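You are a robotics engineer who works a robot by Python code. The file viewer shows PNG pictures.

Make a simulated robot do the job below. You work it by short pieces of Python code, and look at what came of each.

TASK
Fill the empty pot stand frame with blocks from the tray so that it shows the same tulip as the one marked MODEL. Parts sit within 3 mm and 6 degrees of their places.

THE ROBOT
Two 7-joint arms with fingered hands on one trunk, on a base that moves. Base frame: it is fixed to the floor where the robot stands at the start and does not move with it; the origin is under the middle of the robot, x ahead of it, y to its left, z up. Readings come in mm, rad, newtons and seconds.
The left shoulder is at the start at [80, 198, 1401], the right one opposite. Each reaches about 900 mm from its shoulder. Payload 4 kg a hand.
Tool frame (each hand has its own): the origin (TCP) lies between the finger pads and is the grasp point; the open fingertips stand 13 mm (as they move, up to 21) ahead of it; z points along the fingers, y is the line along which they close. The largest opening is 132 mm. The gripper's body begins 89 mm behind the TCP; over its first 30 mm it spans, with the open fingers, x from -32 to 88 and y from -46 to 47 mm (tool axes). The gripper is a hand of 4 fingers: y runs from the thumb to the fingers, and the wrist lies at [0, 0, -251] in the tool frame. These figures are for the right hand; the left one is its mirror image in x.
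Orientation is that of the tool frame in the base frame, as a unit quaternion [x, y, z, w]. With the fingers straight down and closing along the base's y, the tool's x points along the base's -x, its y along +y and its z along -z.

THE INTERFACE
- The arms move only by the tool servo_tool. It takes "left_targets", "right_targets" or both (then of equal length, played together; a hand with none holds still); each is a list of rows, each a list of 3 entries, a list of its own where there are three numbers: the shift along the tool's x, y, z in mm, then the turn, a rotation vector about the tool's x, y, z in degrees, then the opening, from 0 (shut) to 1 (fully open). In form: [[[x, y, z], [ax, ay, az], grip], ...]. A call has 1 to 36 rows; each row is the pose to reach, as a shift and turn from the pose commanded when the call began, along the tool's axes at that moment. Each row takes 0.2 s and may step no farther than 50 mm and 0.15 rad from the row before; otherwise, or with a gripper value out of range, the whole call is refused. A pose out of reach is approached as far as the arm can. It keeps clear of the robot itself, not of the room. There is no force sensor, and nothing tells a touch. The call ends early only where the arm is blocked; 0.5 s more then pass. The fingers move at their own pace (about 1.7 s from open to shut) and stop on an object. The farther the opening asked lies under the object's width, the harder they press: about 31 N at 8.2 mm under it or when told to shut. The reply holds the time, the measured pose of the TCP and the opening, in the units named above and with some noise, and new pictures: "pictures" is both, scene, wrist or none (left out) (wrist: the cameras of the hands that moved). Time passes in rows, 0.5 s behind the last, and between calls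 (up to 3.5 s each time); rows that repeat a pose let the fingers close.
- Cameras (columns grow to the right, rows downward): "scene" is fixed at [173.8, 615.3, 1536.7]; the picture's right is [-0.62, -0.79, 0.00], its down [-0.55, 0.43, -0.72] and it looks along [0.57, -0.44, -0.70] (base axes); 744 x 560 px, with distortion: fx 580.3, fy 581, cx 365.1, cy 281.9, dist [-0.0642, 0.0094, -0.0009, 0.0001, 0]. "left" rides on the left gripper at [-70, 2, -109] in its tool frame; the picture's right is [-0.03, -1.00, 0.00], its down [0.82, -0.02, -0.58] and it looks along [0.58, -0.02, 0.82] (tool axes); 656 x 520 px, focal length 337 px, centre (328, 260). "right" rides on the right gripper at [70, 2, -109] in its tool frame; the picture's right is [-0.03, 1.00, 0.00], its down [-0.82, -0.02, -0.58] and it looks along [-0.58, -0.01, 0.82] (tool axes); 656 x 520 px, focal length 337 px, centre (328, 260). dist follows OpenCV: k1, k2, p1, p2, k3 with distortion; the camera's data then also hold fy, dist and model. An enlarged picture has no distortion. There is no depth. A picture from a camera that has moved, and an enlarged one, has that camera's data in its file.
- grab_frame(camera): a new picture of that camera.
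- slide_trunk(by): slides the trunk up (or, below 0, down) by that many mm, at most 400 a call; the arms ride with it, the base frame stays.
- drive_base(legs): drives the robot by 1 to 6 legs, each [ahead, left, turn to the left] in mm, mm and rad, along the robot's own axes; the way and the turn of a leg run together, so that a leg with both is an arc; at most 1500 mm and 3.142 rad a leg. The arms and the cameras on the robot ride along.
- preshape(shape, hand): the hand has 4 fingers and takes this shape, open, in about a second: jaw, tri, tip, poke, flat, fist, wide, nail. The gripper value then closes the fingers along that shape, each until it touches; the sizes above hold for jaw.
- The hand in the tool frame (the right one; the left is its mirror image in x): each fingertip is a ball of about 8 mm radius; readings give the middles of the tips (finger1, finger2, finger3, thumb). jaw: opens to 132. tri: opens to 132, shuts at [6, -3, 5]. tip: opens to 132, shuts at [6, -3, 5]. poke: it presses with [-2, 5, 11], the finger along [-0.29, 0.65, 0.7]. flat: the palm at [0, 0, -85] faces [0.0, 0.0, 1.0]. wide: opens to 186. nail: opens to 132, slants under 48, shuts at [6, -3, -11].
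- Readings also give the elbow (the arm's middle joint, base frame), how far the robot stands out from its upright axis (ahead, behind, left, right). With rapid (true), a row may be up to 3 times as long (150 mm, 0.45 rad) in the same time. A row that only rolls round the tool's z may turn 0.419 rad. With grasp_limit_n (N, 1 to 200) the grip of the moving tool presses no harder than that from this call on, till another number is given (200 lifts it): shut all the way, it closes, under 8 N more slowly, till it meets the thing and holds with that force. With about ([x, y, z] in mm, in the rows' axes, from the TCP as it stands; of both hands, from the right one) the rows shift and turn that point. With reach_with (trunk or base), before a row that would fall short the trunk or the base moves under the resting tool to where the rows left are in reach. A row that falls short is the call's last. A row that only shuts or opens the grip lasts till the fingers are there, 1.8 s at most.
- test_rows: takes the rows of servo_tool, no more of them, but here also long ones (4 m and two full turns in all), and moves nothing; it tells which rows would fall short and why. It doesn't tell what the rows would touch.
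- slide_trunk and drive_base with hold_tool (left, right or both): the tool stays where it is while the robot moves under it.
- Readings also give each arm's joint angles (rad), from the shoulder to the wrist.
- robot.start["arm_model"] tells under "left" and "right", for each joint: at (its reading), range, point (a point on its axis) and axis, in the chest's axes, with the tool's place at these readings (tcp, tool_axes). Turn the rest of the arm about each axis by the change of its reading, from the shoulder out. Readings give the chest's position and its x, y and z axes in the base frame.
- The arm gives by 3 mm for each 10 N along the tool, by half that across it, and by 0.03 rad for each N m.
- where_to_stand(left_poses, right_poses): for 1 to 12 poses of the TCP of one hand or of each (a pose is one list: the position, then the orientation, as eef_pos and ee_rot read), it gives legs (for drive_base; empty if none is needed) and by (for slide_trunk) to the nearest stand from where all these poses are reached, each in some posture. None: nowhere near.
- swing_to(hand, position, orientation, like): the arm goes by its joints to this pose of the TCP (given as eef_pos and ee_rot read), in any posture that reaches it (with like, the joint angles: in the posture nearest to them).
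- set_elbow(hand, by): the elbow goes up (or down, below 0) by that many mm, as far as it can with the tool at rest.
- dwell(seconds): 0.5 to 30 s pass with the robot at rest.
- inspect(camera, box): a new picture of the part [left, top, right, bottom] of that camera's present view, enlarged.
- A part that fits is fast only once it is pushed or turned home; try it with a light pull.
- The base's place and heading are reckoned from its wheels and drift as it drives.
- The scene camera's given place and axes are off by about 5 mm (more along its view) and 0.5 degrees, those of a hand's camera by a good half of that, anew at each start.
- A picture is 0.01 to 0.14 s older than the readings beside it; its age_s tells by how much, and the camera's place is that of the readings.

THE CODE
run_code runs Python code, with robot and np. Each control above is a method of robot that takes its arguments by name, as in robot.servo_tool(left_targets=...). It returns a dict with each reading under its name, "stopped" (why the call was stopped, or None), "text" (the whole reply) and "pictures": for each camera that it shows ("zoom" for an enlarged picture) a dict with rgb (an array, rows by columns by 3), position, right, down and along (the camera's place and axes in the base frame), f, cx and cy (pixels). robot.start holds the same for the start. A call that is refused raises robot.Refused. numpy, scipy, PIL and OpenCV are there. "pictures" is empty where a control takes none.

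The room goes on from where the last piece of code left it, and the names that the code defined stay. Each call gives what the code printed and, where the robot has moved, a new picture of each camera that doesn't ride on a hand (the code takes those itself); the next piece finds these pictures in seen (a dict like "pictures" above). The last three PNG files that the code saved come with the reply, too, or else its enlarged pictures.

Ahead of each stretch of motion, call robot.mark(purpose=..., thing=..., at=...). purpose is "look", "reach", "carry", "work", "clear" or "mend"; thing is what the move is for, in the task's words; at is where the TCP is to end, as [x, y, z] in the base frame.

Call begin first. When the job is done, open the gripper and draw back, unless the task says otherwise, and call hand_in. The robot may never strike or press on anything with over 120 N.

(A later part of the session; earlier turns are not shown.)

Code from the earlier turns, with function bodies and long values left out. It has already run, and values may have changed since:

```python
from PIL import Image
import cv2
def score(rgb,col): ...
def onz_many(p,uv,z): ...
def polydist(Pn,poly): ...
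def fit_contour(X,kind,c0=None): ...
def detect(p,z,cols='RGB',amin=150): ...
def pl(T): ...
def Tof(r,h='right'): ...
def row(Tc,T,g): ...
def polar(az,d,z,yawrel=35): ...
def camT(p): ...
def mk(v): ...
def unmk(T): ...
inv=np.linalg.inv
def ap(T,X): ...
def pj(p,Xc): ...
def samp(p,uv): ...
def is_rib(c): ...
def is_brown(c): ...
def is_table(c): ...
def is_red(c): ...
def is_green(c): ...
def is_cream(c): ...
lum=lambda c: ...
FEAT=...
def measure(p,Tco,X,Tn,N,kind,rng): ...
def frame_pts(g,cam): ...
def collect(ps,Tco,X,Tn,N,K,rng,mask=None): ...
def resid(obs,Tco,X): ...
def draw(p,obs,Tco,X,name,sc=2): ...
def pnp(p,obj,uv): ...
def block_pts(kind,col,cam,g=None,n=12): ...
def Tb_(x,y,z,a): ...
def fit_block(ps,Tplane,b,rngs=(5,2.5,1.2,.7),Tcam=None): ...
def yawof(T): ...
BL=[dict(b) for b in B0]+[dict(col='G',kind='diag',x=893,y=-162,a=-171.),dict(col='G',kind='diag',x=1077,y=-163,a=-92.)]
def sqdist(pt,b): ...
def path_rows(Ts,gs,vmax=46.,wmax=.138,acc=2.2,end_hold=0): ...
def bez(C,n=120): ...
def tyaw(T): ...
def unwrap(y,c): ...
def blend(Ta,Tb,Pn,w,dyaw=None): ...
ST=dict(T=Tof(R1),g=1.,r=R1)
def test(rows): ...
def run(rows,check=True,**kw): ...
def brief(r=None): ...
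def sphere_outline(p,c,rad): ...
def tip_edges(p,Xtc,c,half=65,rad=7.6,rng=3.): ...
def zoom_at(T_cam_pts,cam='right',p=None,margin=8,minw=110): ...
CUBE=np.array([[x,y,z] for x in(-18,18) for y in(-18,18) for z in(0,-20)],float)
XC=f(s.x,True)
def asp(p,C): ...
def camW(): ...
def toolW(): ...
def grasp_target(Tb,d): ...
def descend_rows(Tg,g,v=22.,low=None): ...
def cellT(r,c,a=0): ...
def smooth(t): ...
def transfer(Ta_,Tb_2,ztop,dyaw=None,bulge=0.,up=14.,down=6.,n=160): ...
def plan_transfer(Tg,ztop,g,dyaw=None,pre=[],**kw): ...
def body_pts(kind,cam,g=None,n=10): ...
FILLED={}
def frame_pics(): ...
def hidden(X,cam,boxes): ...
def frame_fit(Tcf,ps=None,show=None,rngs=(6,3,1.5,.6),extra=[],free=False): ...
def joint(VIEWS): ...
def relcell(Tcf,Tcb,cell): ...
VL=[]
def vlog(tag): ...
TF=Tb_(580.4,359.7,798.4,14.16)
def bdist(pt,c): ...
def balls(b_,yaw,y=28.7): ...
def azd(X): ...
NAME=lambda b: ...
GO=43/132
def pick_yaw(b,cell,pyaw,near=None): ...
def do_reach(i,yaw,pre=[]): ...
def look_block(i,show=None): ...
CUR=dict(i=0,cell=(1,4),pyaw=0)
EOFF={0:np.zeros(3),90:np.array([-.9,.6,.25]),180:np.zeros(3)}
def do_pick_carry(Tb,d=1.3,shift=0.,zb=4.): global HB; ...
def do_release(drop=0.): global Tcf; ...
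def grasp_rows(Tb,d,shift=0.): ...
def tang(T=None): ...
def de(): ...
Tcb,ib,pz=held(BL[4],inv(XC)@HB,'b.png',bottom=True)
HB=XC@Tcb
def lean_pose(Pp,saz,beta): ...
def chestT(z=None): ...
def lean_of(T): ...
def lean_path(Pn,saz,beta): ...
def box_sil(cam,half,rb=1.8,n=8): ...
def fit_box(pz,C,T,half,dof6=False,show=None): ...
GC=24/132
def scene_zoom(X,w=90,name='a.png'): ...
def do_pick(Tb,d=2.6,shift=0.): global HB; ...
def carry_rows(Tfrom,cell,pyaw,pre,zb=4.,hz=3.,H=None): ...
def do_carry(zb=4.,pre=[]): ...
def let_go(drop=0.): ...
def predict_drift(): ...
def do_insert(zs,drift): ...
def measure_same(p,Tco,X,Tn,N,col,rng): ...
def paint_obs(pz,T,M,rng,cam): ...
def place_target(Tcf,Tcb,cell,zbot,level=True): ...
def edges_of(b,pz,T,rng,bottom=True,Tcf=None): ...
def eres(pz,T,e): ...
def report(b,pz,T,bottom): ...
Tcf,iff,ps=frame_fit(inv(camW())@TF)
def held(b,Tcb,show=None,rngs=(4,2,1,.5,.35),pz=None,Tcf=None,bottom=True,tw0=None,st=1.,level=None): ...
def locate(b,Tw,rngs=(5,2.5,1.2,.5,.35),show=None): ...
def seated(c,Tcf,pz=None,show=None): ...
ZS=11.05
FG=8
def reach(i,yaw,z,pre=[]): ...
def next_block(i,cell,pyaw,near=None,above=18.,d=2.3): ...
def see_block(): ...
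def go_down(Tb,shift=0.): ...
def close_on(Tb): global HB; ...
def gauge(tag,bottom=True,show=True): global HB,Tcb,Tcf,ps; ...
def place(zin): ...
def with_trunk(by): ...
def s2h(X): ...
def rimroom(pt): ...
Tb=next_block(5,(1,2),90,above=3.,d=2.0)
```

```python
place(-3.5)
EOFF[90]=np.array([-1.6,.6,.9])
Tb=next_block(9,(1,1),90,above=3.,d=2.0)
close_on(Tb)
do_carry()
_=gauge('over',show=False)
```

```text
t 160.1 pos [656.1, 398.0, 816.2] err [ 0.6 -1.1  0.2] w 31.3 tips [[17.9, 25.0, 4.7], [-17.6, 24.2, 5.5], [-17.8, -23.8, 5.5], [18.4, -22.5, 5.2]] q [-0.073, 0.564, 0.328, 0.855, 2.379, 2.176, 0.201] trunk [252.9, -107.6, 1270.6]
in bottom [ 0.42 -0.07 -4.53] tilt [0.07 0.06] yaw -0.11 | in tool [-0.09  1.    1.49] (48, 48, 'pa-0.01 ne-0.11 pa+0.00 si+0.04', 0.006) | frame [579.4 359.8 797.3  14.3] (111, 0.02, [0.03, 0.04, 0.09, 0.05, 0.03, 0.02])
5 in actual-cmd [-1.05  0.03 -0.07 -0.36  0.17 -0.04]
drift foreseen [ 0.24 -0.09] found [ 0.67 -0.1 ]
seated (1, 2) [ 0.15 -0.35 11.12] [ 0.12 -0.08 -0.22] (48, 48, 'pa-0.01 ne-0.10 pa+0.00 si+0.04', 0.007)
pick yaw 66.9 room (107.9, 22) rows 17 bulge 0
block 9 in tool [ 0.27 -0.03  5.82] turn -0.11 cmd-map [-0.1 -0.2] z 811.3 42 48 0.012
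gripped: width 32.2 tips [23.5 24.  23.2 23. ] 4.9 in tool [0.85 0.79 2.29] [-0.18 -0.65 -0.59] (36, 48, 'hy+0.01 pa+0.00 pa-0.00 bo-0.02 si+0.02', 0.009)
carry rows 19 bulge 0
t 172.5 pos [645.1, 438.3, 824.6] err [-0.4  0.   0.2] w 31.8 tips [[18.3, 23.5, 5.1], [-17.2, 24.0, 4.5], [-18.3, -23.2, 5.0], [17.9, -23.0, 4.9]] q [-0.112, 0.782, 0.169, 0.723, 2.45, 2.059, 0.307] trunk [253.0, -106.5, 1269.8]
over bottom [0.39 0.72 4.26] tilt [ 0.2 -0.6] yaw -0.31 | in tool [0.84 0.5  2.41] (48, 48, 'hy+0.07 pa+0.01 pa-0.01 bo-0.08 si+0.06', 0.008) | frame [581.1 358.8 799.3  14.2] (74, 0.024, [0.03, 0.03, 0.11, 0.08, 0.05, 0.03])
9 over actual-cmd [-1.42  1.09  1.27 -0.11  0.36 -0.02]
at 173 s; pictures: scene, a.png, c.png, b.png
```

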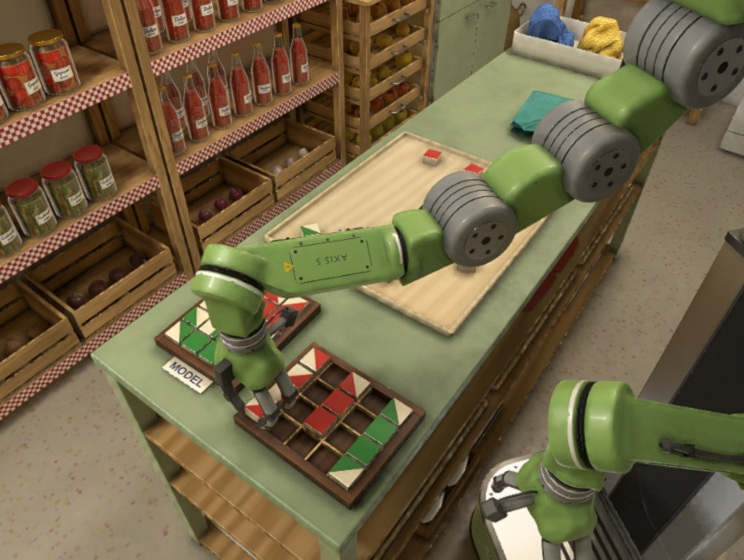

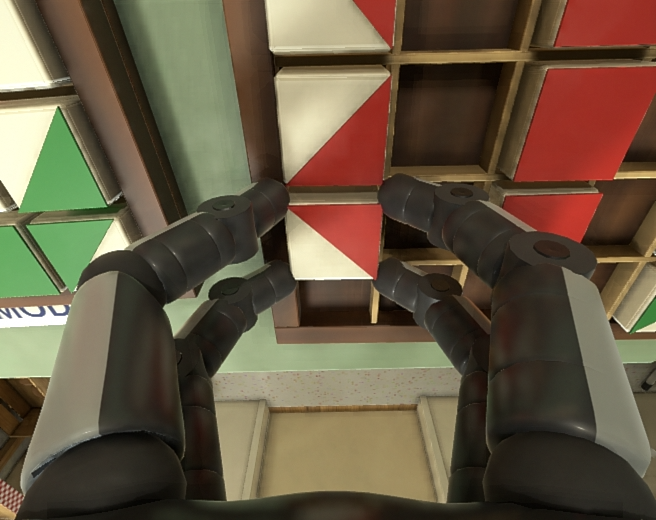

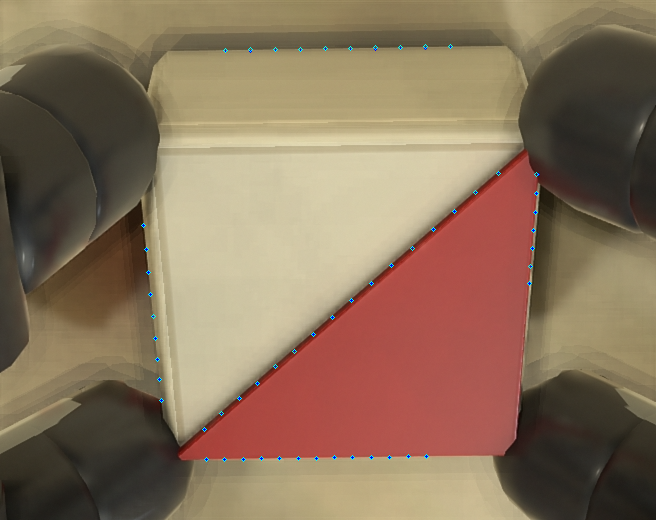

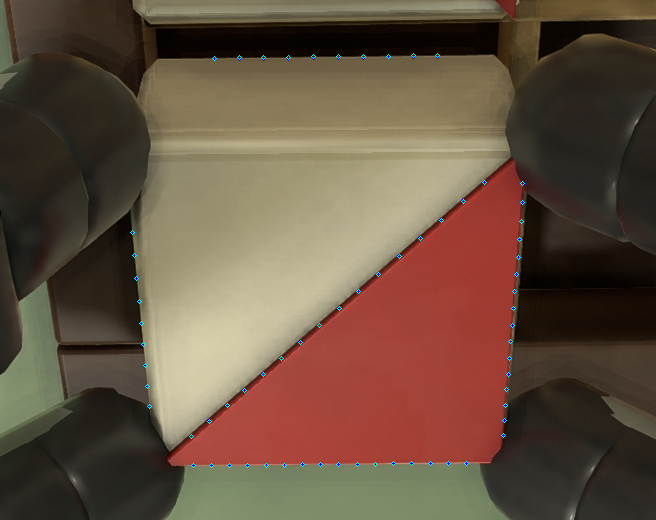

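```python
FEAT['R']=(FEAT['R'][0], lambda c:(c[...,0]>1.7*c[...,1])&(c[...,0]>60), lambda c:c[...,0]<1.85*c[...,1]+6, 25)
place(-3.5)
XB=-.15
Tb=next_block(3,(3,1),90,above=3.,d=1.3)
close_on(Tb)
```

```text
t 173.5 pos [645.5, 438.2, 816.6] err [ 0.4  0.3 -0. ] w 31.8 tips [[18.3, 23.5, 5.1], [-17.2, 24.0, 4.5], [-18.3, -23.2, 5.0], [17.9, -23.0, 4.9]] q [-0.112, 0.789, 0.15, 0.71, 2.468, 2.026, 0.318] trunk [253.0, -106.4, 1269.8]
in bottom [ 0.15  0.44 -3.81] tilt [ 0.31 -0.63] yaw 0.17 | in tool [0.63 0.52 2.65] (48, 48, 'hy+0.01 pa+0.00 pa+0.00 si-0.00', 0.007) | frame [579.8 361.1 796.1  14.2] (78, 0.029, [0.04, 0.03, 0.1, 0.07, 0.04, 0.03])
9 in actual-cmd [-1.07  0.81  1.21 -0.13  0.4   0.14]
drift foreseen [ 0.18 -0.49] found [ 0.35 -0.29]
seated (1, 1) [-0.18 -0.06 11.12] [-0.05 -0.04  0.1 ] (48, 48, 'hy-0.01 pa+0.00 pa-0.00 si+0.00', 0.007)
pick yaw 118.2 room (9.3, 16) rows 15 bulge 0
block 3 in tool [-0.44  0.74  6.67] turn 0.23 cmd-map [-0.9  0. ] z 811.1 48 48 0.007
gripped: width 33.0 tips [23.4 23.  23.2 23.6] 5.0 in tool [0.88 0.05 3.04] [0.22 0.3  0.6 ] (47, 48, 'pa-0.00 pa-0.00 ne-0.13 bo+0.03 si+0.02', 0.005)
at 181 s; pictures: scene, a.png, b.png, c.png
```

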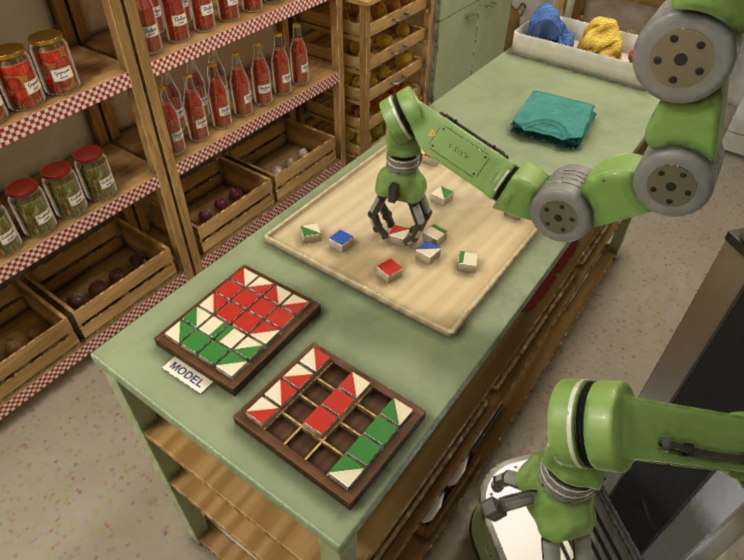

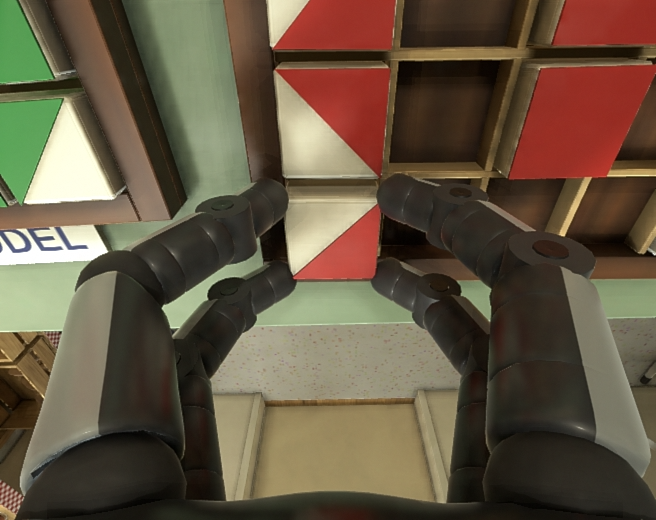

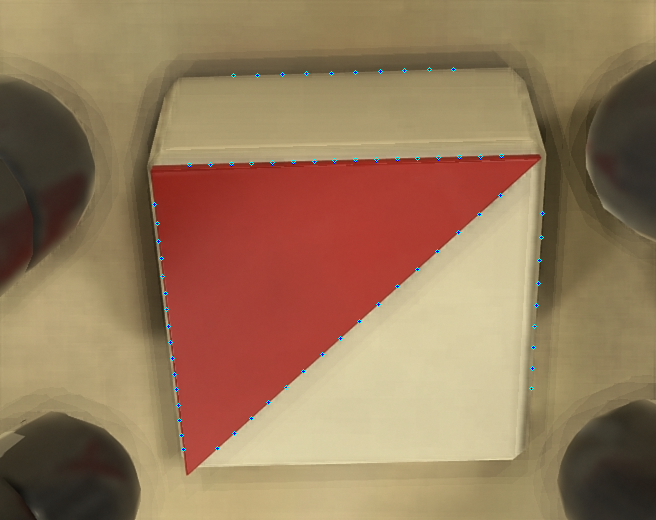

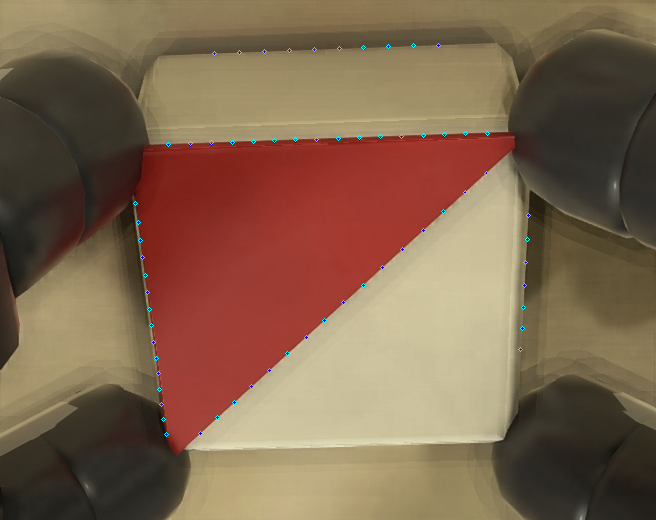

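```python
do_carry()
_=gauge('over',show=False)
```

```text
carry rows 17 bulge 0
t 184.6 pos [566.1, 419.9, 825.9] err [-1.2  1.3  0.8] w 33.0 tips [[17.9, 23.4, 5.4], [-17.7, 23.0, 5.0], [-17.8, -23.2, 4.3], [18.2, -23.6, 5.5]] q [-0.244, 0.578, 0.26, 0.944, 2.34, 2.232, 0.353] trunk [252.3, -106.5, 1274.0]
over bottom [-0.78  1.29  3.75] tilt [-0.1   0.05] yaw 0.05 | in tool [ 1.21 -0.16  2.92] (46, 48, 'pa-0.01 pa-0.00 ne-0.11 bo+0.01 si+0.03', 0.006) | frame [581.6 360.3 796.9  14.2] (69, 0.017, [0.08, 0.03, 0.11, 0.06, 0.04, 0.03])
3 over actual-cmd [-2.63  2.26  0.53 -0.32  0.02  0.1 ]
at 185 s; pictures: scene, b.png
```

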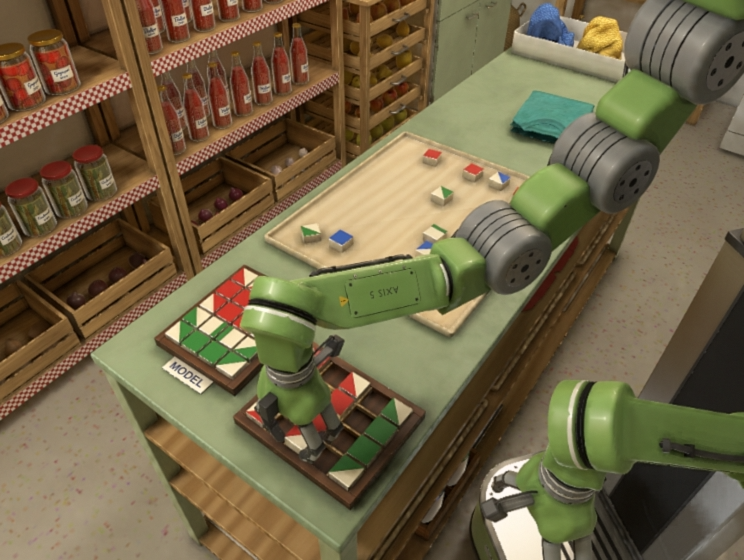

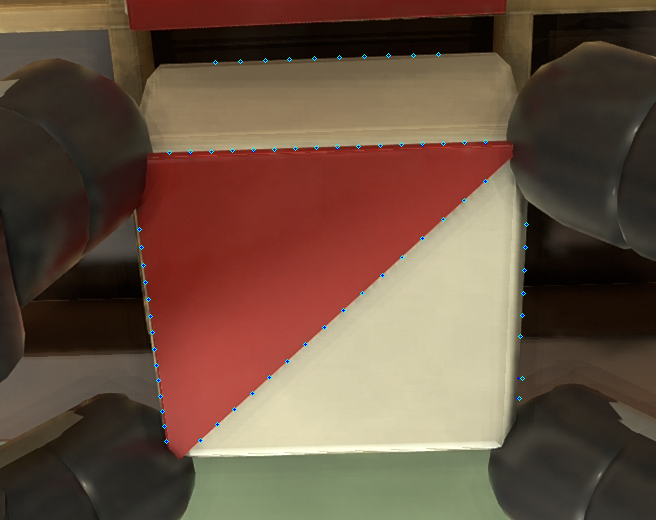

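```python
def recentre(z=2.4):
    dr=predict_drift()*.85
    do_insert((z,),dr); r_=gauge('low',show=False); print('drift foreseen',dr.round(2),'found',(VL[-1]['e'][:2]-VL[-2]['e'][:2]).round(2)); return r_
_=recentre()
```

```text
t 185.8 pos [566.0, 418.7, 823.9] err [-1.5  0.5  0.1] w 33.0 tips [[17.9, 23.4, 5.4], [-17.7, 23.0, 5.0], [-17.8, -23.2, 4.3], [18.2, -23.6, 5.5]] q [-0.243, 0.571, 0.262, 0.949, 2.34, 2.232, 0.351] trunk [252.3, -106.5, 1274.0]
low bottom [-0.17  0.42  2.25] tilt [-0.03 -0.04] yaw 0.11 | in tool [ 1.22 -0.18  2.89] (46, 48, 'pa-0.01 pa-0.00 ne-0.11 bo+0.01 si+0.03', 0.006) | frame [582.2 360.4 798.2  14.2] (66, 0.015, [0.07, 0.03, 0.11, 0.06, 0.04, 0.03])
3 low actual-cmd [-2.12  1.75  0.36 -0.22  0.02  0.19]
drift foreseen [ 0.66 -0.89] found [ 0.51 -0.51]
at 186 s; pictures: scene, b.png
```

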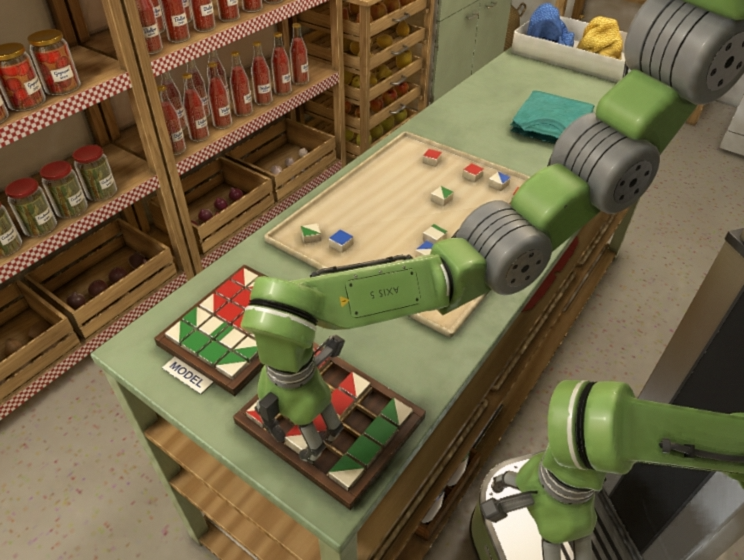

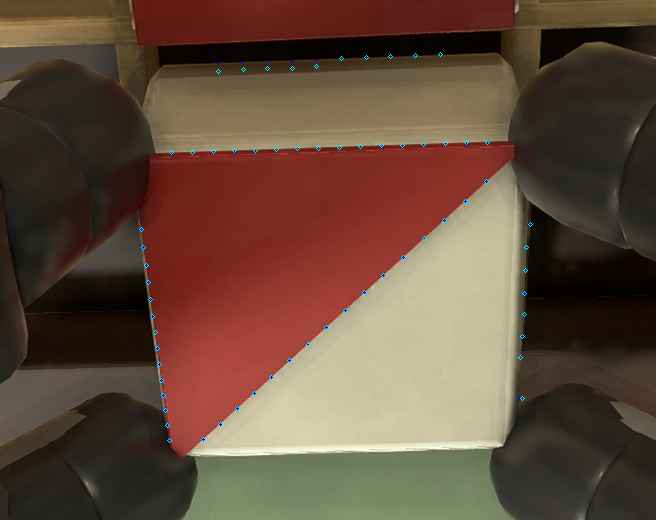

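```python
def place2(zin,dr=(.05,-.15),zs=None):
    do_insert(zs or (1.8,max(-.5,zin*.3),zin),np.array(dr))
    bot,tilt,ey=gauge('in',bottom=False,show=False); print('found',(VL[-1]['e'][:2]-VL[-2]['e'][:2]).round(2))
    Image.fromarray(ST['p']['rgb']).save('a.png')
    assert bot[2]<zin+1.3 and np.abs(tilt).max()<2.2 and np.abs(bot[:2]).max()<1.1, 'not in'
    do_release()
place2(-4.)
for k in range(len(VL)): print(VL[k]['tag'],VL[k]['e'].round(2))
```

```text
t 186.7 pos [567.0, 417.7, 816.8] err [-0.6 -0.3 -0.7] w 33.0 tips [[17.9, 23.4, 5.4], [-17.7, 23.0, 5.0], [-17.8, -23.2, 4.3], [18.2, -23.6, 5.5]] q [-0.241, 0.569, 0.25, 0.949, 2.354, 2.21, 0.365] trunk [252.1, -106.3, 1274.0]
in bottom [-0.41 -0.54 -3.75] tilt [ 0.11 -0.15] yaw -0.02 | in tool [ 1.1  -0.25  2.83] (46, 48, 'pa-0.01 pa+0.00 ne-0.09 si+0.04', 0.005) | frame [580.3 359.7 796.7  14.1] (75, 0.016, [0.05, 0.03, 0.11, 0.06, 0.04, 0.03])
3 in actual-cmd [-2.52  0.88  0.54 -0.2  -0.01  0.32]
found [-0.4  -0.87]
seated (3, 1) [-0.34  0.4  10.83] [-0.01  0.12 -0.13] (48, 48, 'pa-0.01 pa+0.00 ne-0.13 si+0.05', 0.006)
13 low [-0.56  0.75  0.24 -0.41  0.33  0.19]
13 in [-0.71  0.35  0.26 -0.49  0.34 -0.03]
0 over [-1.69  0.55  0.02  0.01 -0.09  0.13]
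0 in [-1.14 -0.09 -0.21  0.02 -0.09  0.22]
2 over [-0.9   0.36 -0.07 -0.25  0.27  0.  ]
2 in [-0.32  0.11  0.16 -0.3   0.15  0.01]
4 over [-0.49  0.73 -0.04 -0.27  0.39  0.  ]
4 in [-0.46 -0.16  0.22 -0.32  0.37 -0.12]
6 over [-1.45  0.8   0.73 -0.37 -0.02 -0.  ]
6 in [-0.93  0.96  1.45 -0.    0.31 -0.03]
17 over [-0.64  0.18 -0.02 -0.15  0.06 -0.02]
17 in [-0.89 -0.09  0.4  -0.21  0.09 -0.28]
18 over [-0.91  0.48  0.64 -0.43  0.16  0.17]
18 in [-0.44 -0.14  0.87 -0.47  0.17 -0.28]
11 over [-1.89  1.18  0.07  0.06  0.14  0.31]
11 in [-1.75  0.81  0.03 -0.08  0.19  0.17]
23 over [-1.27  0.94  1.33 -0.42  0.17 -0.23]
23 in [-1.33  0.21  1.05 -0.59  0.15 -0.07]
5 over [-1.73  0.13  1.02 -0.27  0.12  0.06]
5 in [-1.05  0.03 -0.07 -0.36  0.17 -0.04]
9 over [-1.42  1.09  1.27 -0.11  0.36 -0.02]
9 in [-1.07  0.81  1.21 -0.13  0.4   0.14]
3 over [-2.63  2.26  0.53 -0.32  0.02  0.1 ]
3 low [-2.12  1.75  0.36 -0.22  0.02  0.19]
3 in [-2.52  0.88  0.54 -0.2  -0.01  0.32]
at 188 s; pictures: scene, b.png, a.png, c.png
```

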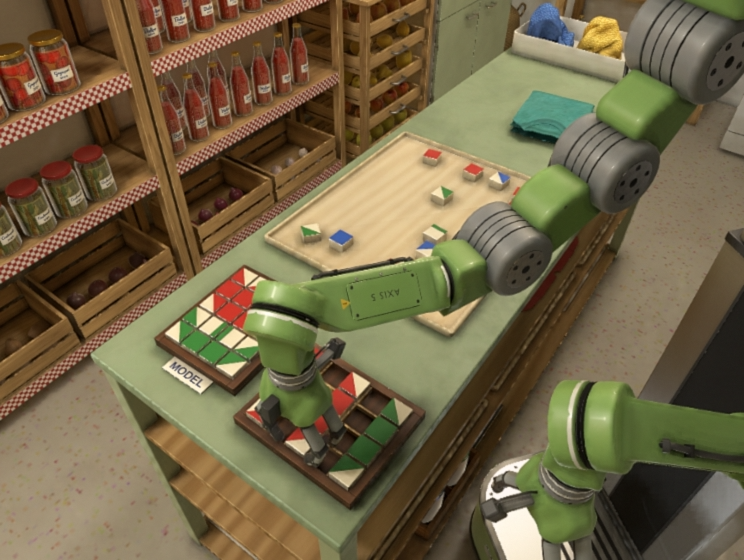

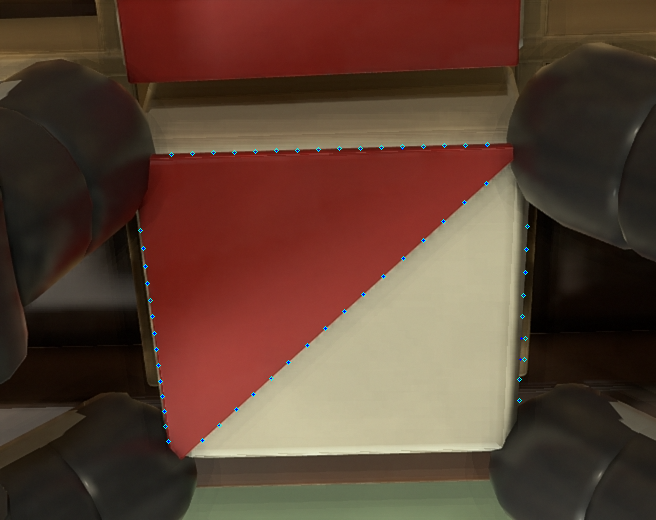

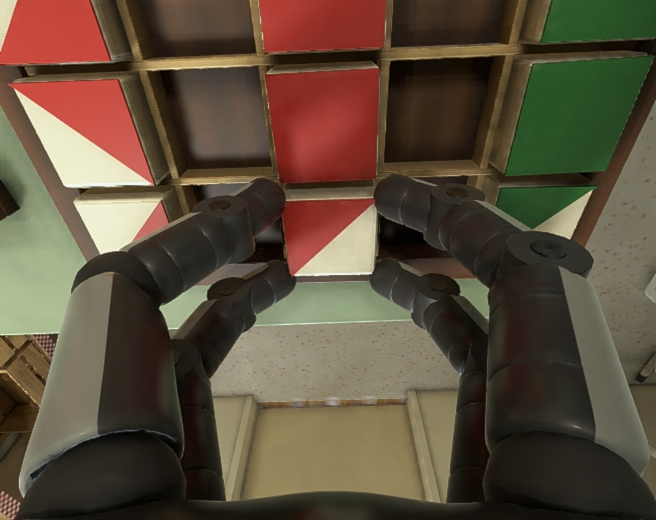

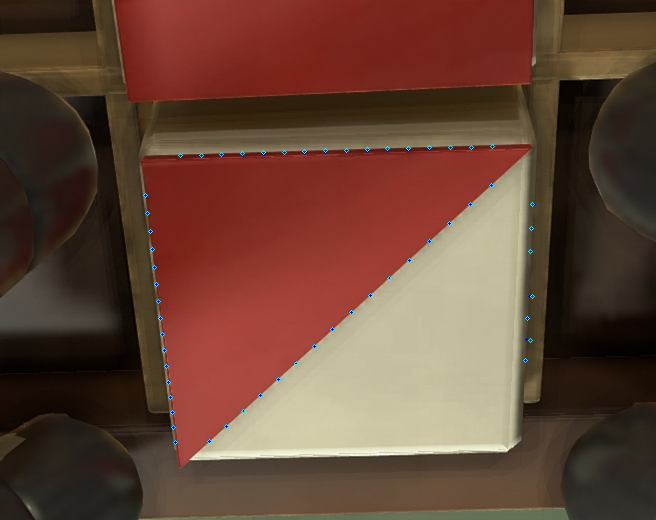

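```python
EOFF[0]=np.array([-2.2,.8,.7]); XB=-.25
Tb=next_block(15,(4,1),0,above=3.,d=1.2)
close_on(Tb)
```

```text
pick yaw -22.8 room (6.4, 20) rows 21 bulge 0
block 15 in tool [-0.61 -1.6   6.84] turn -0.42 cmd-map [-0.  -1.7] z 811.1 48 48 0.01
gripped: width 30.6 tips [25.1 24.1 23.5 21. ] 5.2 in tool [-1.51  1.36  3.1 ] [-0.51 -0.2  -3.33] (47, 48, 'pa+0.01 ne+0.14 pa+0.00 bo-0.02 si-0.03', 0.01)
Traceback (most recent call last):
  File "code82", line 4, in <module>
    close_on(Tb)
    ~~~~~~~~^^^^
  File "code66", line 43, in close_on
    assert 28<r['right_width']<37 and abs(H[0,3])<1.3 and H[2,3]<4.0 and ib[0]>.6*ib[1] and 21.5<np.abs(tips[:,1]).mean()<24.7
           ^^^^^^^^^^^^^^^^^^^^^^^^^^^^^^^^^^^^^^^^^^^^^^^^^^^^^^^^^^^^^^^^^^^^^^^^^^^^^^^^^^^^^^^^^^^^^^^^^^^^^^^^^^^^^^^^^^^
AssertionError
at 195 s; pictures: scene, b.png, c.png
```

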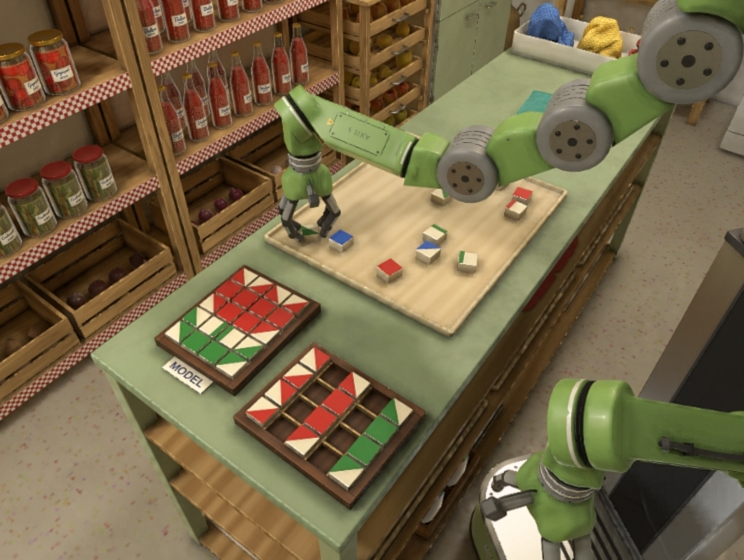

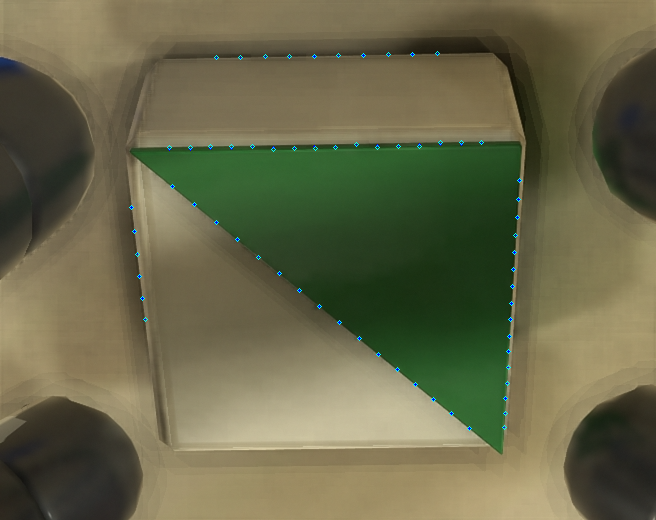

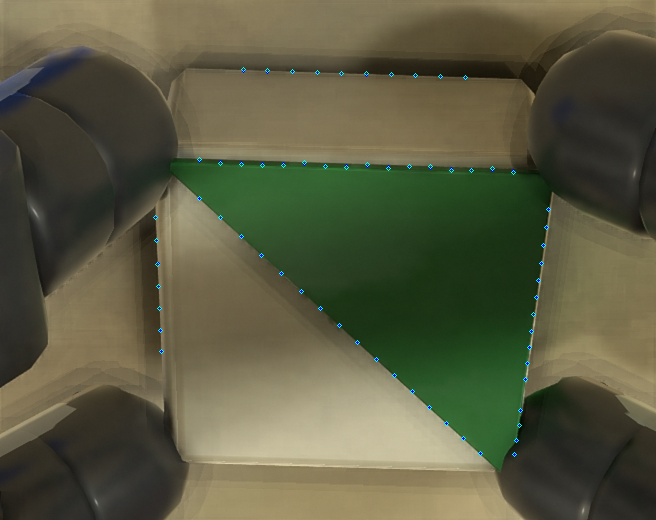

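```python
robot.mark(purpose='mend',thing='green half block',at=ST['T'][:3,3].round(1).tolist())
run([(ST['T'],GO),(ST['T'],GO)],check=False)
XB=-.1
def centred(Tb):
    Tg,dp,dy=grasp_target(Tb,CUR['d']); H=inv(toolW())@Tb
    return abs(H[0,3]-XB)<.4 and abs(H[1,3])<1.0 and abs(dp[2])<.6 and abs(dy)<.8
def trim(Tb):
    Tg,dp,dy=grasp_target(Tb,CUR['d']); assert np.abs(dp).max()<6 and abs(dy)<4
    Tg=Tg@Tb_(-XB,0,0,0); run([(Tg,ST['g'])],check=False); return see_block()
Tb=see_block()
if not centred(Tb): Tb=trim(Tb)
print(centred(Tb))
```

```text
block 15 in tool [-1.53  1.3   3.15] turn -3.45 cmd-map [ 1.7 -1. ] z 811.4 48 48 0.012
block 15 in tool [-0.42  0.09  3.71] turn -0.16 cmd-map [ 2.  -1.1] z 811.2 48 48 0.014
True
at 197 s; pictures: scene, b.png
```

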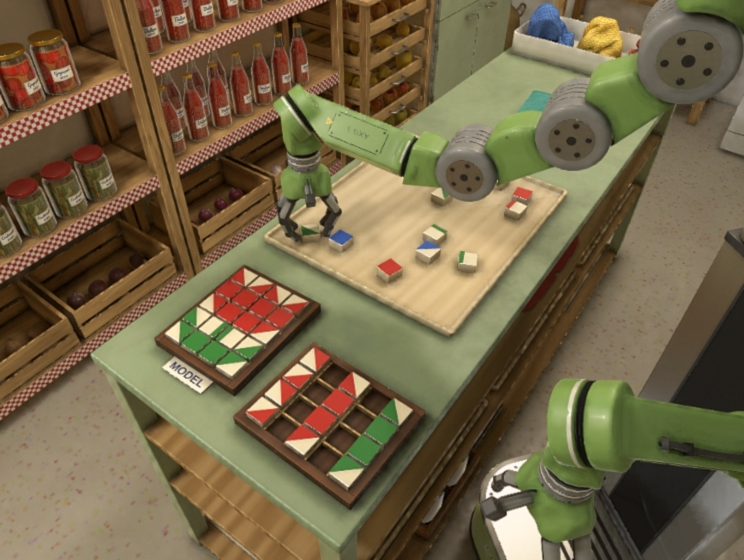

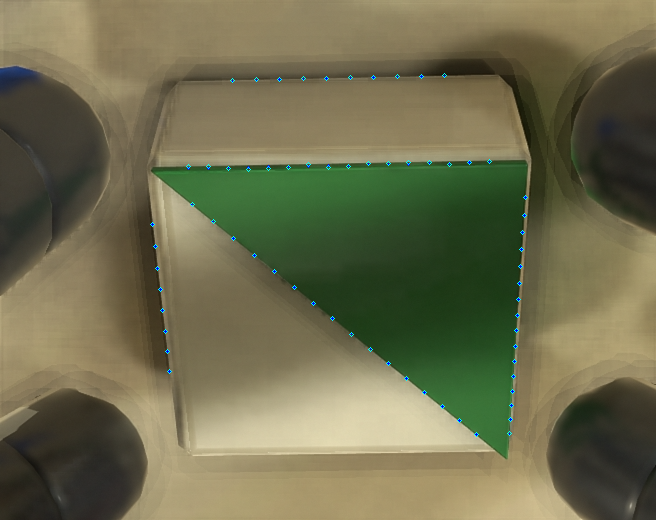

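```python
def close_now(Tb):
    global HB
    i,cell,pyaw,d=CUR['i'],CUR['cell'],CUR['pyaw'],CUR['d']
    pre=[(ST['T'],GC),(ST['T'],GC)]; carry_rows(ST['T'],cell,pyaw,pre,4.,4.1-d)
    HB=inv(toolW())@Tb; HB[2,3]-=.5
    run(pre,check=False,grasp_limit_n=FG); r=ST['r']; tips=np.array(r['right_fingertips'])
    Tcb,ib,pz=held(BL[i],inv(XC)@HB,'c.png',st=.7); H=XC@Tcb; tw=unmk(inv(HB)@H)[3:]
    print('gripped: width',r['right_width'],'tips',np.abs(tips[:,1]).round(1),tips[:,2].mean().round(1),'in tool',H[:3,3].round(2),tw.round(2),ib)
    HB=H
    assert 28<r['right_width']<37 and abs(H[0,3])<1.15 and H[2,3]<3.7 and abs(tw[2])<2.2 and ib[0]>.6*ib[1] and 21.5<np.abs(tips[:,1]).mean()<24.5
close_now(Tb)
do_carry(3.6)
_=gauge('over',show=True)
```

```text
gripped: width 32.0 tips [23.7 23.7 23.9 23. ] 5.3 in tool [-0.27  0.43  3.4 ] [-0.19 -0.23 -0.29] (47, 48, 'pa+0.01 ne+0.11 pa+0.00 bo-0.01 si-0.03', 0.01)
carry rows 17 bulge 0
t 202.9 pos [528.7, 408.0, 824.0] err [-0.4  0.6 -1.3] w 32.0 tips [[18.0, 23.7, 4.9], [-17.8, 22.2, 4.6], [-17.9, -23.9, 6.1], [17.6, -23.0, 5.7]] q [-0.304, 0.569, 0.122, 1.162, 2.265, 2.356, 1.888] trunk [253.3, -107.5, 1274.3]
over bottom [-0.13  0.14  3.27] tilt [-0.07 -0.41] yaw -0.27 | in tool [-0.17  0.47  3.11] (47, 48, 'pa-0.01 ne-0.07 pa+0.00 si+0.03', 0.009) | frame [582.7 359.9 797.9  14.1] (111, 0.024, [0.05, 0.02, 0.03, 0.03, 0.03, 0.01])
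15 over actual-cmd [-2.24  0.75  0.08  0.04  0.25  0.01]
at 203 s; pictures: scene, c.png, a.png, b.png
```

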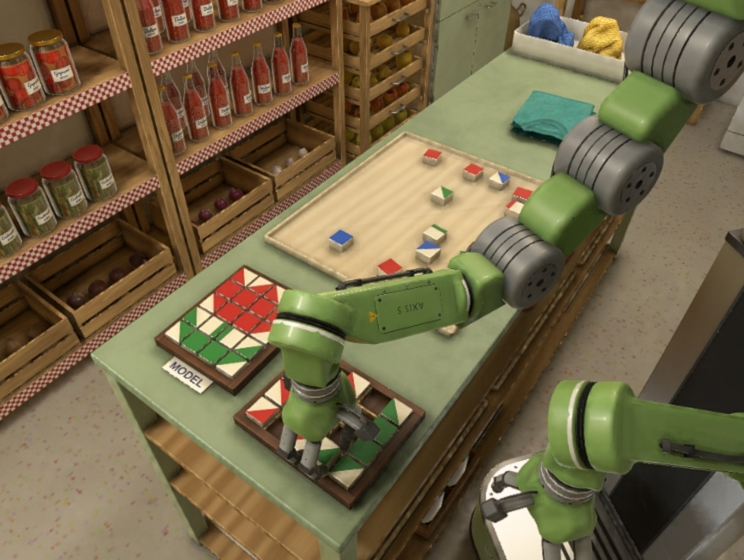

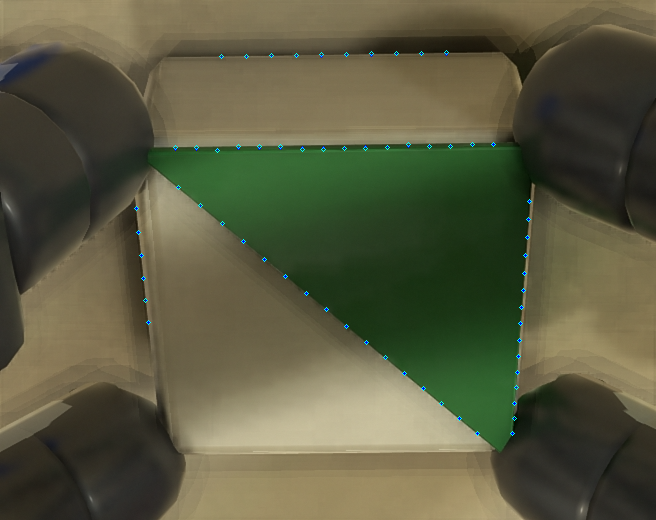

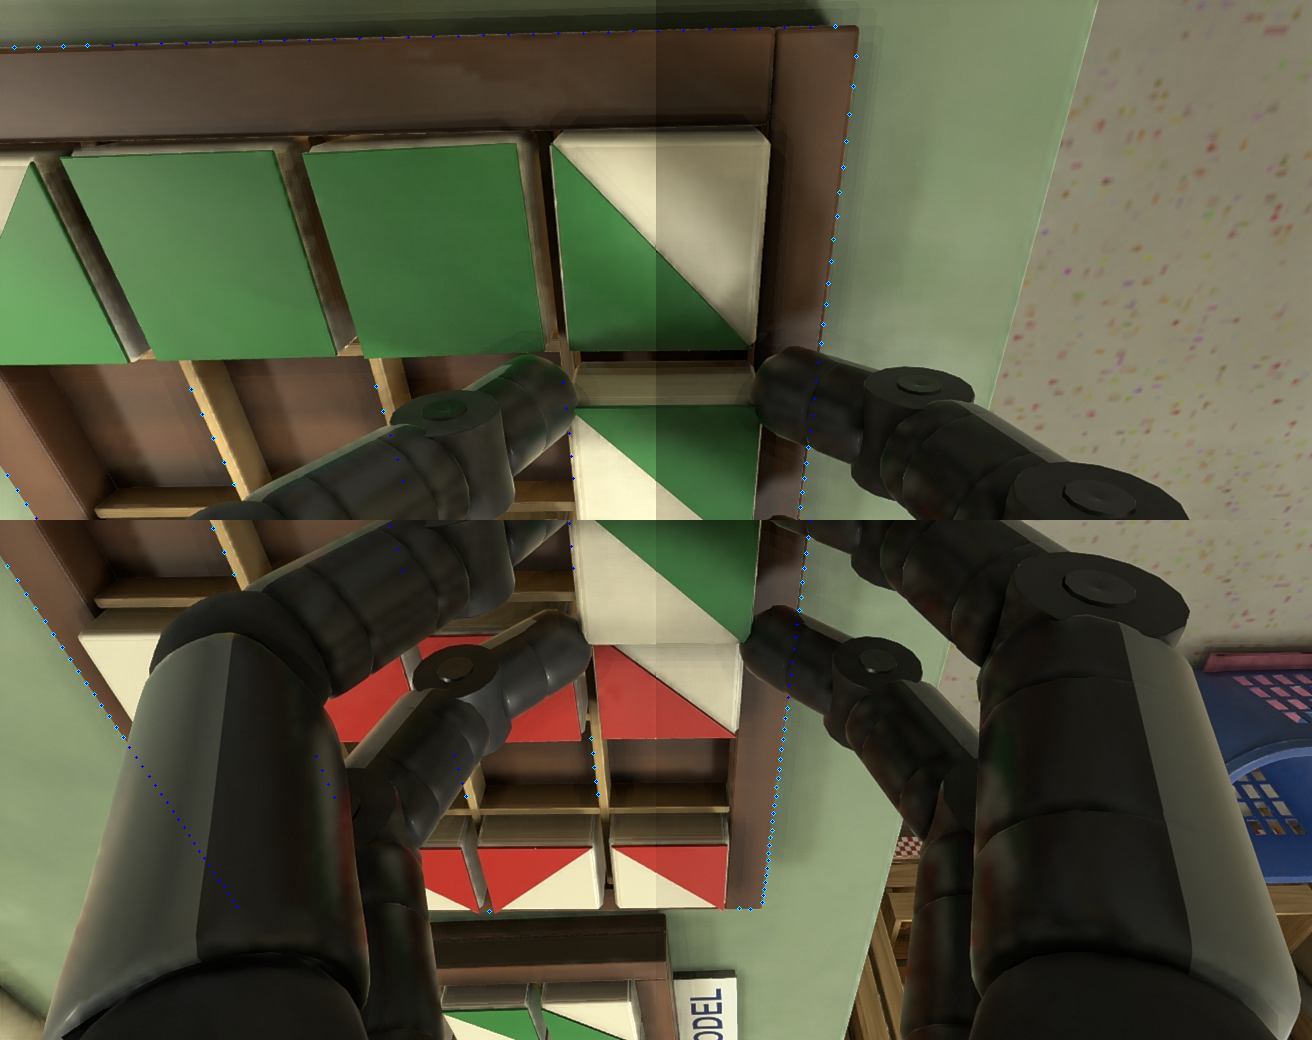

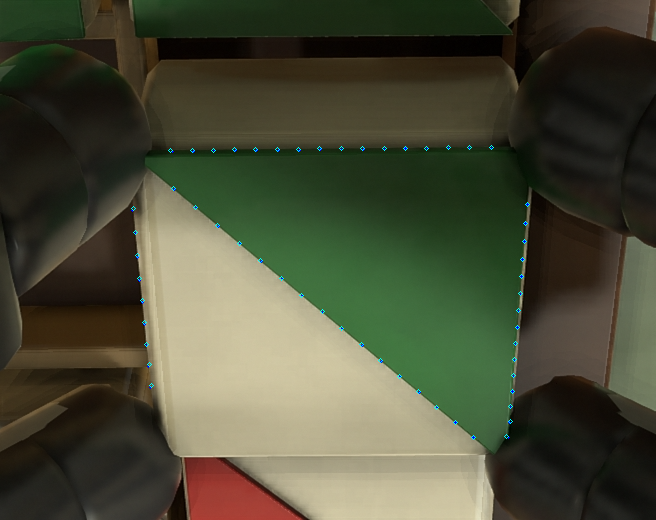

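```python
FEAT['rim']=(FEAT['rim'][0], lambda c:(c[...,0]>1.1*c[...,1])&(c[...,0]<1.9*c[...,1]+8)&(c[...,1]<135), lambda c:(c[...,1]>c[...,0]*1.0)&(c[...,1]>c[...,2]*1.1)&(c[...,0]>0.68*c[...,1])&(c[...,1]>22), 7)
FEAT['C']=(lambda c:lum(c), lambda c:(c[...,0]>32)&(c[...,1]>0.66*c[...,0])&(c[...,2]>0.36*c[...,0])&(c[...,1]<1.05*c[...,0]), lambda c:c[...,0]>-1, 10)
VL.pop(); _=gauge('over',show=False)
def press(zin,dr=None):
    dr=predict_drift()*.85 if dr is None else np.array(dr)
    do_insert((2.2,-.3,zin),dr)
    r_=gauge('in',bottom=False,show=False); ch=VL[-1]['e'][:2]-VL[-2]['e'][:2]; print('drift foreseen',dr.round(2),'found',ch.round(2))
    scene_zoom(ST['T'][:3,3]-[0,0,12],w=80); return r_
assert np.abs(relcell(Tcf,Tcb,CUR['cell'])[0][:2]).max()<.7
_=press(-2.8)
```

```text
over bottom [0.   0.18 3.18] tilt [-0.08 -0.43] yaw -0.28 | in tool [-0.22  0.48  3.17] (47, 48, 'pa-0.00 ne-0.10 pa-0.00 bo+0.03 si+0.01', 0.008) | frame [582.7 359.9 798.   14.1] (139, 0.026, [0.02, 0.02, 0.03, 0.03, 0.03, 0.01])
15 over actual-cmd [-2.17  0.78  0.04  0.02  0.25 -0.  ]
t 203.9 pos [528.4, 407.7, 821.2] err [-0.4  0.2  1.9] w 32.1 tips [[18.0, 23.7, 4.9], [-17.9, 24.3, 4.9], [-17.5, -23.0, 4.9], [17.6, -23.0, 5.7]] q [-0.305, 0.574, 0.112, 1.154, 2.278, 2.334, 1.904] trunk [251.6, -107.5, 1276.1]
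in bottom [0.23 0.84 0.24] tilt [-0.38 -0.05] yaw 0.23 | in tool [-0.07  0.74  2.9 ] (47, 48, 'pa-0.01 ne-0.06 pa+0.00 si+0.02', 0.008) | frame [581.1 360.1 798.5  14.2] (133, 0.029, [0.02, 0.02, 0.03, 0.03, 0.03, 0.01])
15 in actual-cmd [-1.63  1.12  2.81  0.01  0.15 -0.22]
drift foreseen [ 0.29 -0.38] found [0.54 0.34]
at 204 s; pictures: scene, b.png, a.png
```

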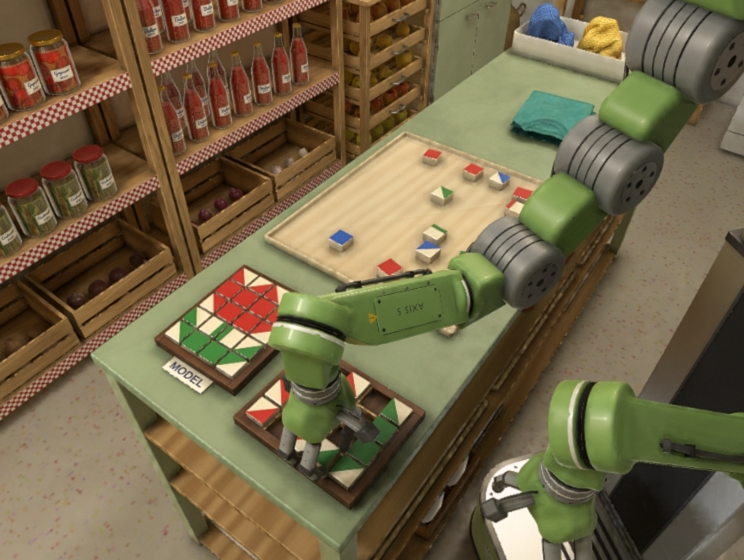

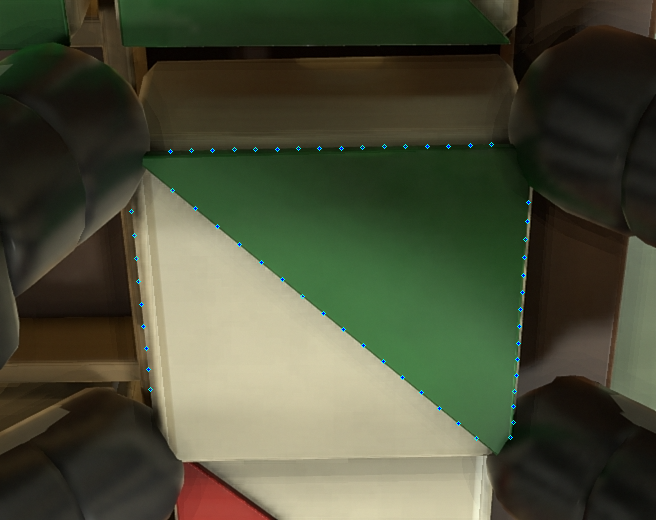

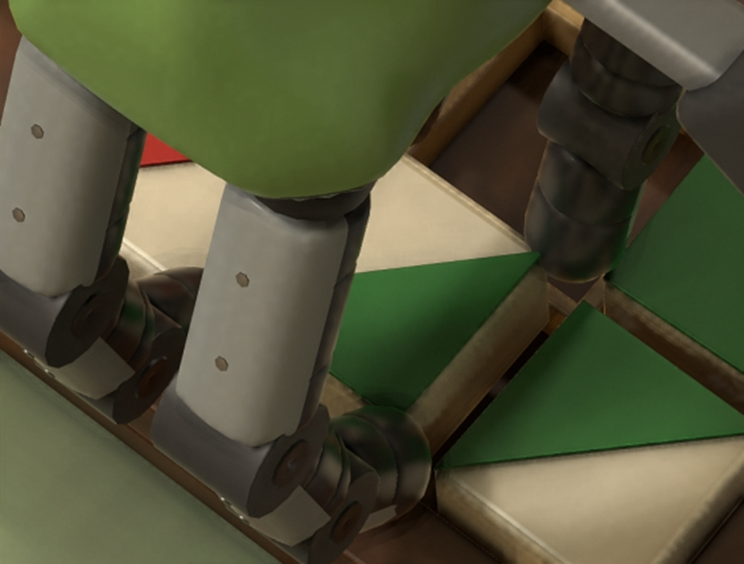

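```python
def do_release(drop=0.):
    global Tcf
    i,cell=CUR['i'],CUR['cell']
    T=ST['T'].copy(); T[2,3]-=drop
    robot.mark(purpose='clear',thing=NAME(BL[i]),at=T[:3,3].round(1).tolist())
    run(([(T,ST['g'])] if abs(drop)>.05 else [])+[(T,GO),(T,GO)],check=False); FILLED[cell]=i
    Tcf,iff,ps=frame_fit(inv(camW())@TF)
    scene_zoom(ST['T'][:3,3]-[0,0,12],w=80)
    p_,r_,ib=seated(cell,Tcf,show='c.png'); print('seated',cell,p_,r_,ib,'frame',unmk(camW()@Tcf)[[0,1,2,5]].round(1))
    ok=abs(p_[2]-ZS)<1.0 and np.abs(p_[:2]).max()<1.3 and np.abs(r_[:2]).max()<2 and abs(r_[2])<3 and ib[0]>.6*ib[1] and ib[3]<.04
    if not ok: raise RuntimeError('not seated')
do_release(-1.8)
```

```text
Traceback (most recent call last):
  File "code86", line 13, in <module>
    do_release(-1.8)
    ~~~~~~~~~~^^^^^^
  File "code86", line 10, in do_release
    p_,r_,ib=seated(cell,Tcf,show='c.png'); print('seated',cell,p_,r_,ib,'frame',unmk(camW()@Tcf)[[0,1,2,5]].round(1))
             ~~~~~~^^^^^^^^^^^^^^^^^^^^^^^
  File "code65", line 27, in seated
    T,ib,pz=held(bb,T,show,pz=pz,bottom=False,st=.3,rngs=(2,1,.5,.35)); D=inv(Tcf@cellT(*c,a))@T
            ~~~~^^^^^^^^^^^^^^^^^^^^^^^^^^^^^^^^^^^^^^^^^^^^^^^^^^^^^^
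  File "code65", line 10, in held
    if not E: raise RuntimeError('block not seen')
              ^^^^^^^^^^^^^^^^^^^^^^^^^^^^^^^^^^^^
RuntimeError: block not seen
at 206 s; pictures: scene, a.png
```

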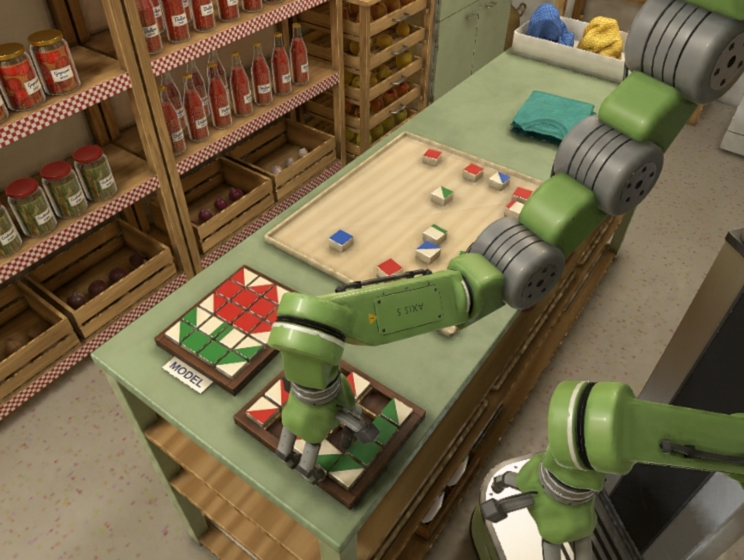

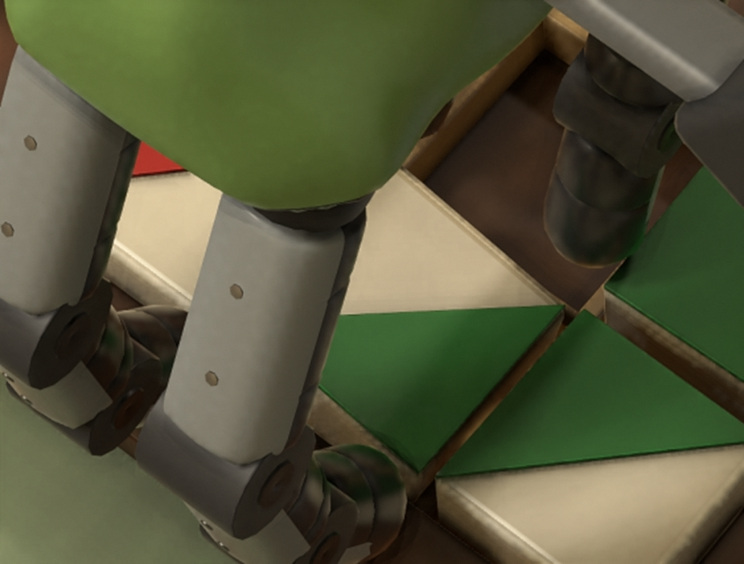

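```python
ST['p']=robot.grab_frame(camera='right')['pictures']['right']
Tcf,iff,ps=frame_fit(inv(camW())@TF); print(iff)
T=Tcf@cellT(4,1,90)@Tb_(0,0,11,0); pz=zoom_at(ap(T,CUBE),margin=25); im=pz['rgb'].copy()
for u in pj(pz,ap(T,[[x,y,0] for x in(-17.3,17.3) for y in(-17.3,17.3)])): cv2.circle(im,tuple(int(a) for a in u),2,(0,0,255),-1)
Image.fromarray(im).resize((1312,1040),Image.BICUBIC).save('b.png')
_=scene_zoom(ST['T'][:3,3]-[0,0,12],w=80)
```

```text
(135, 0.032, [0.02, 0.02, 0.03, 0.03, 0.03, 0.01])
at 206 s; pictures: b.png, a.png
```

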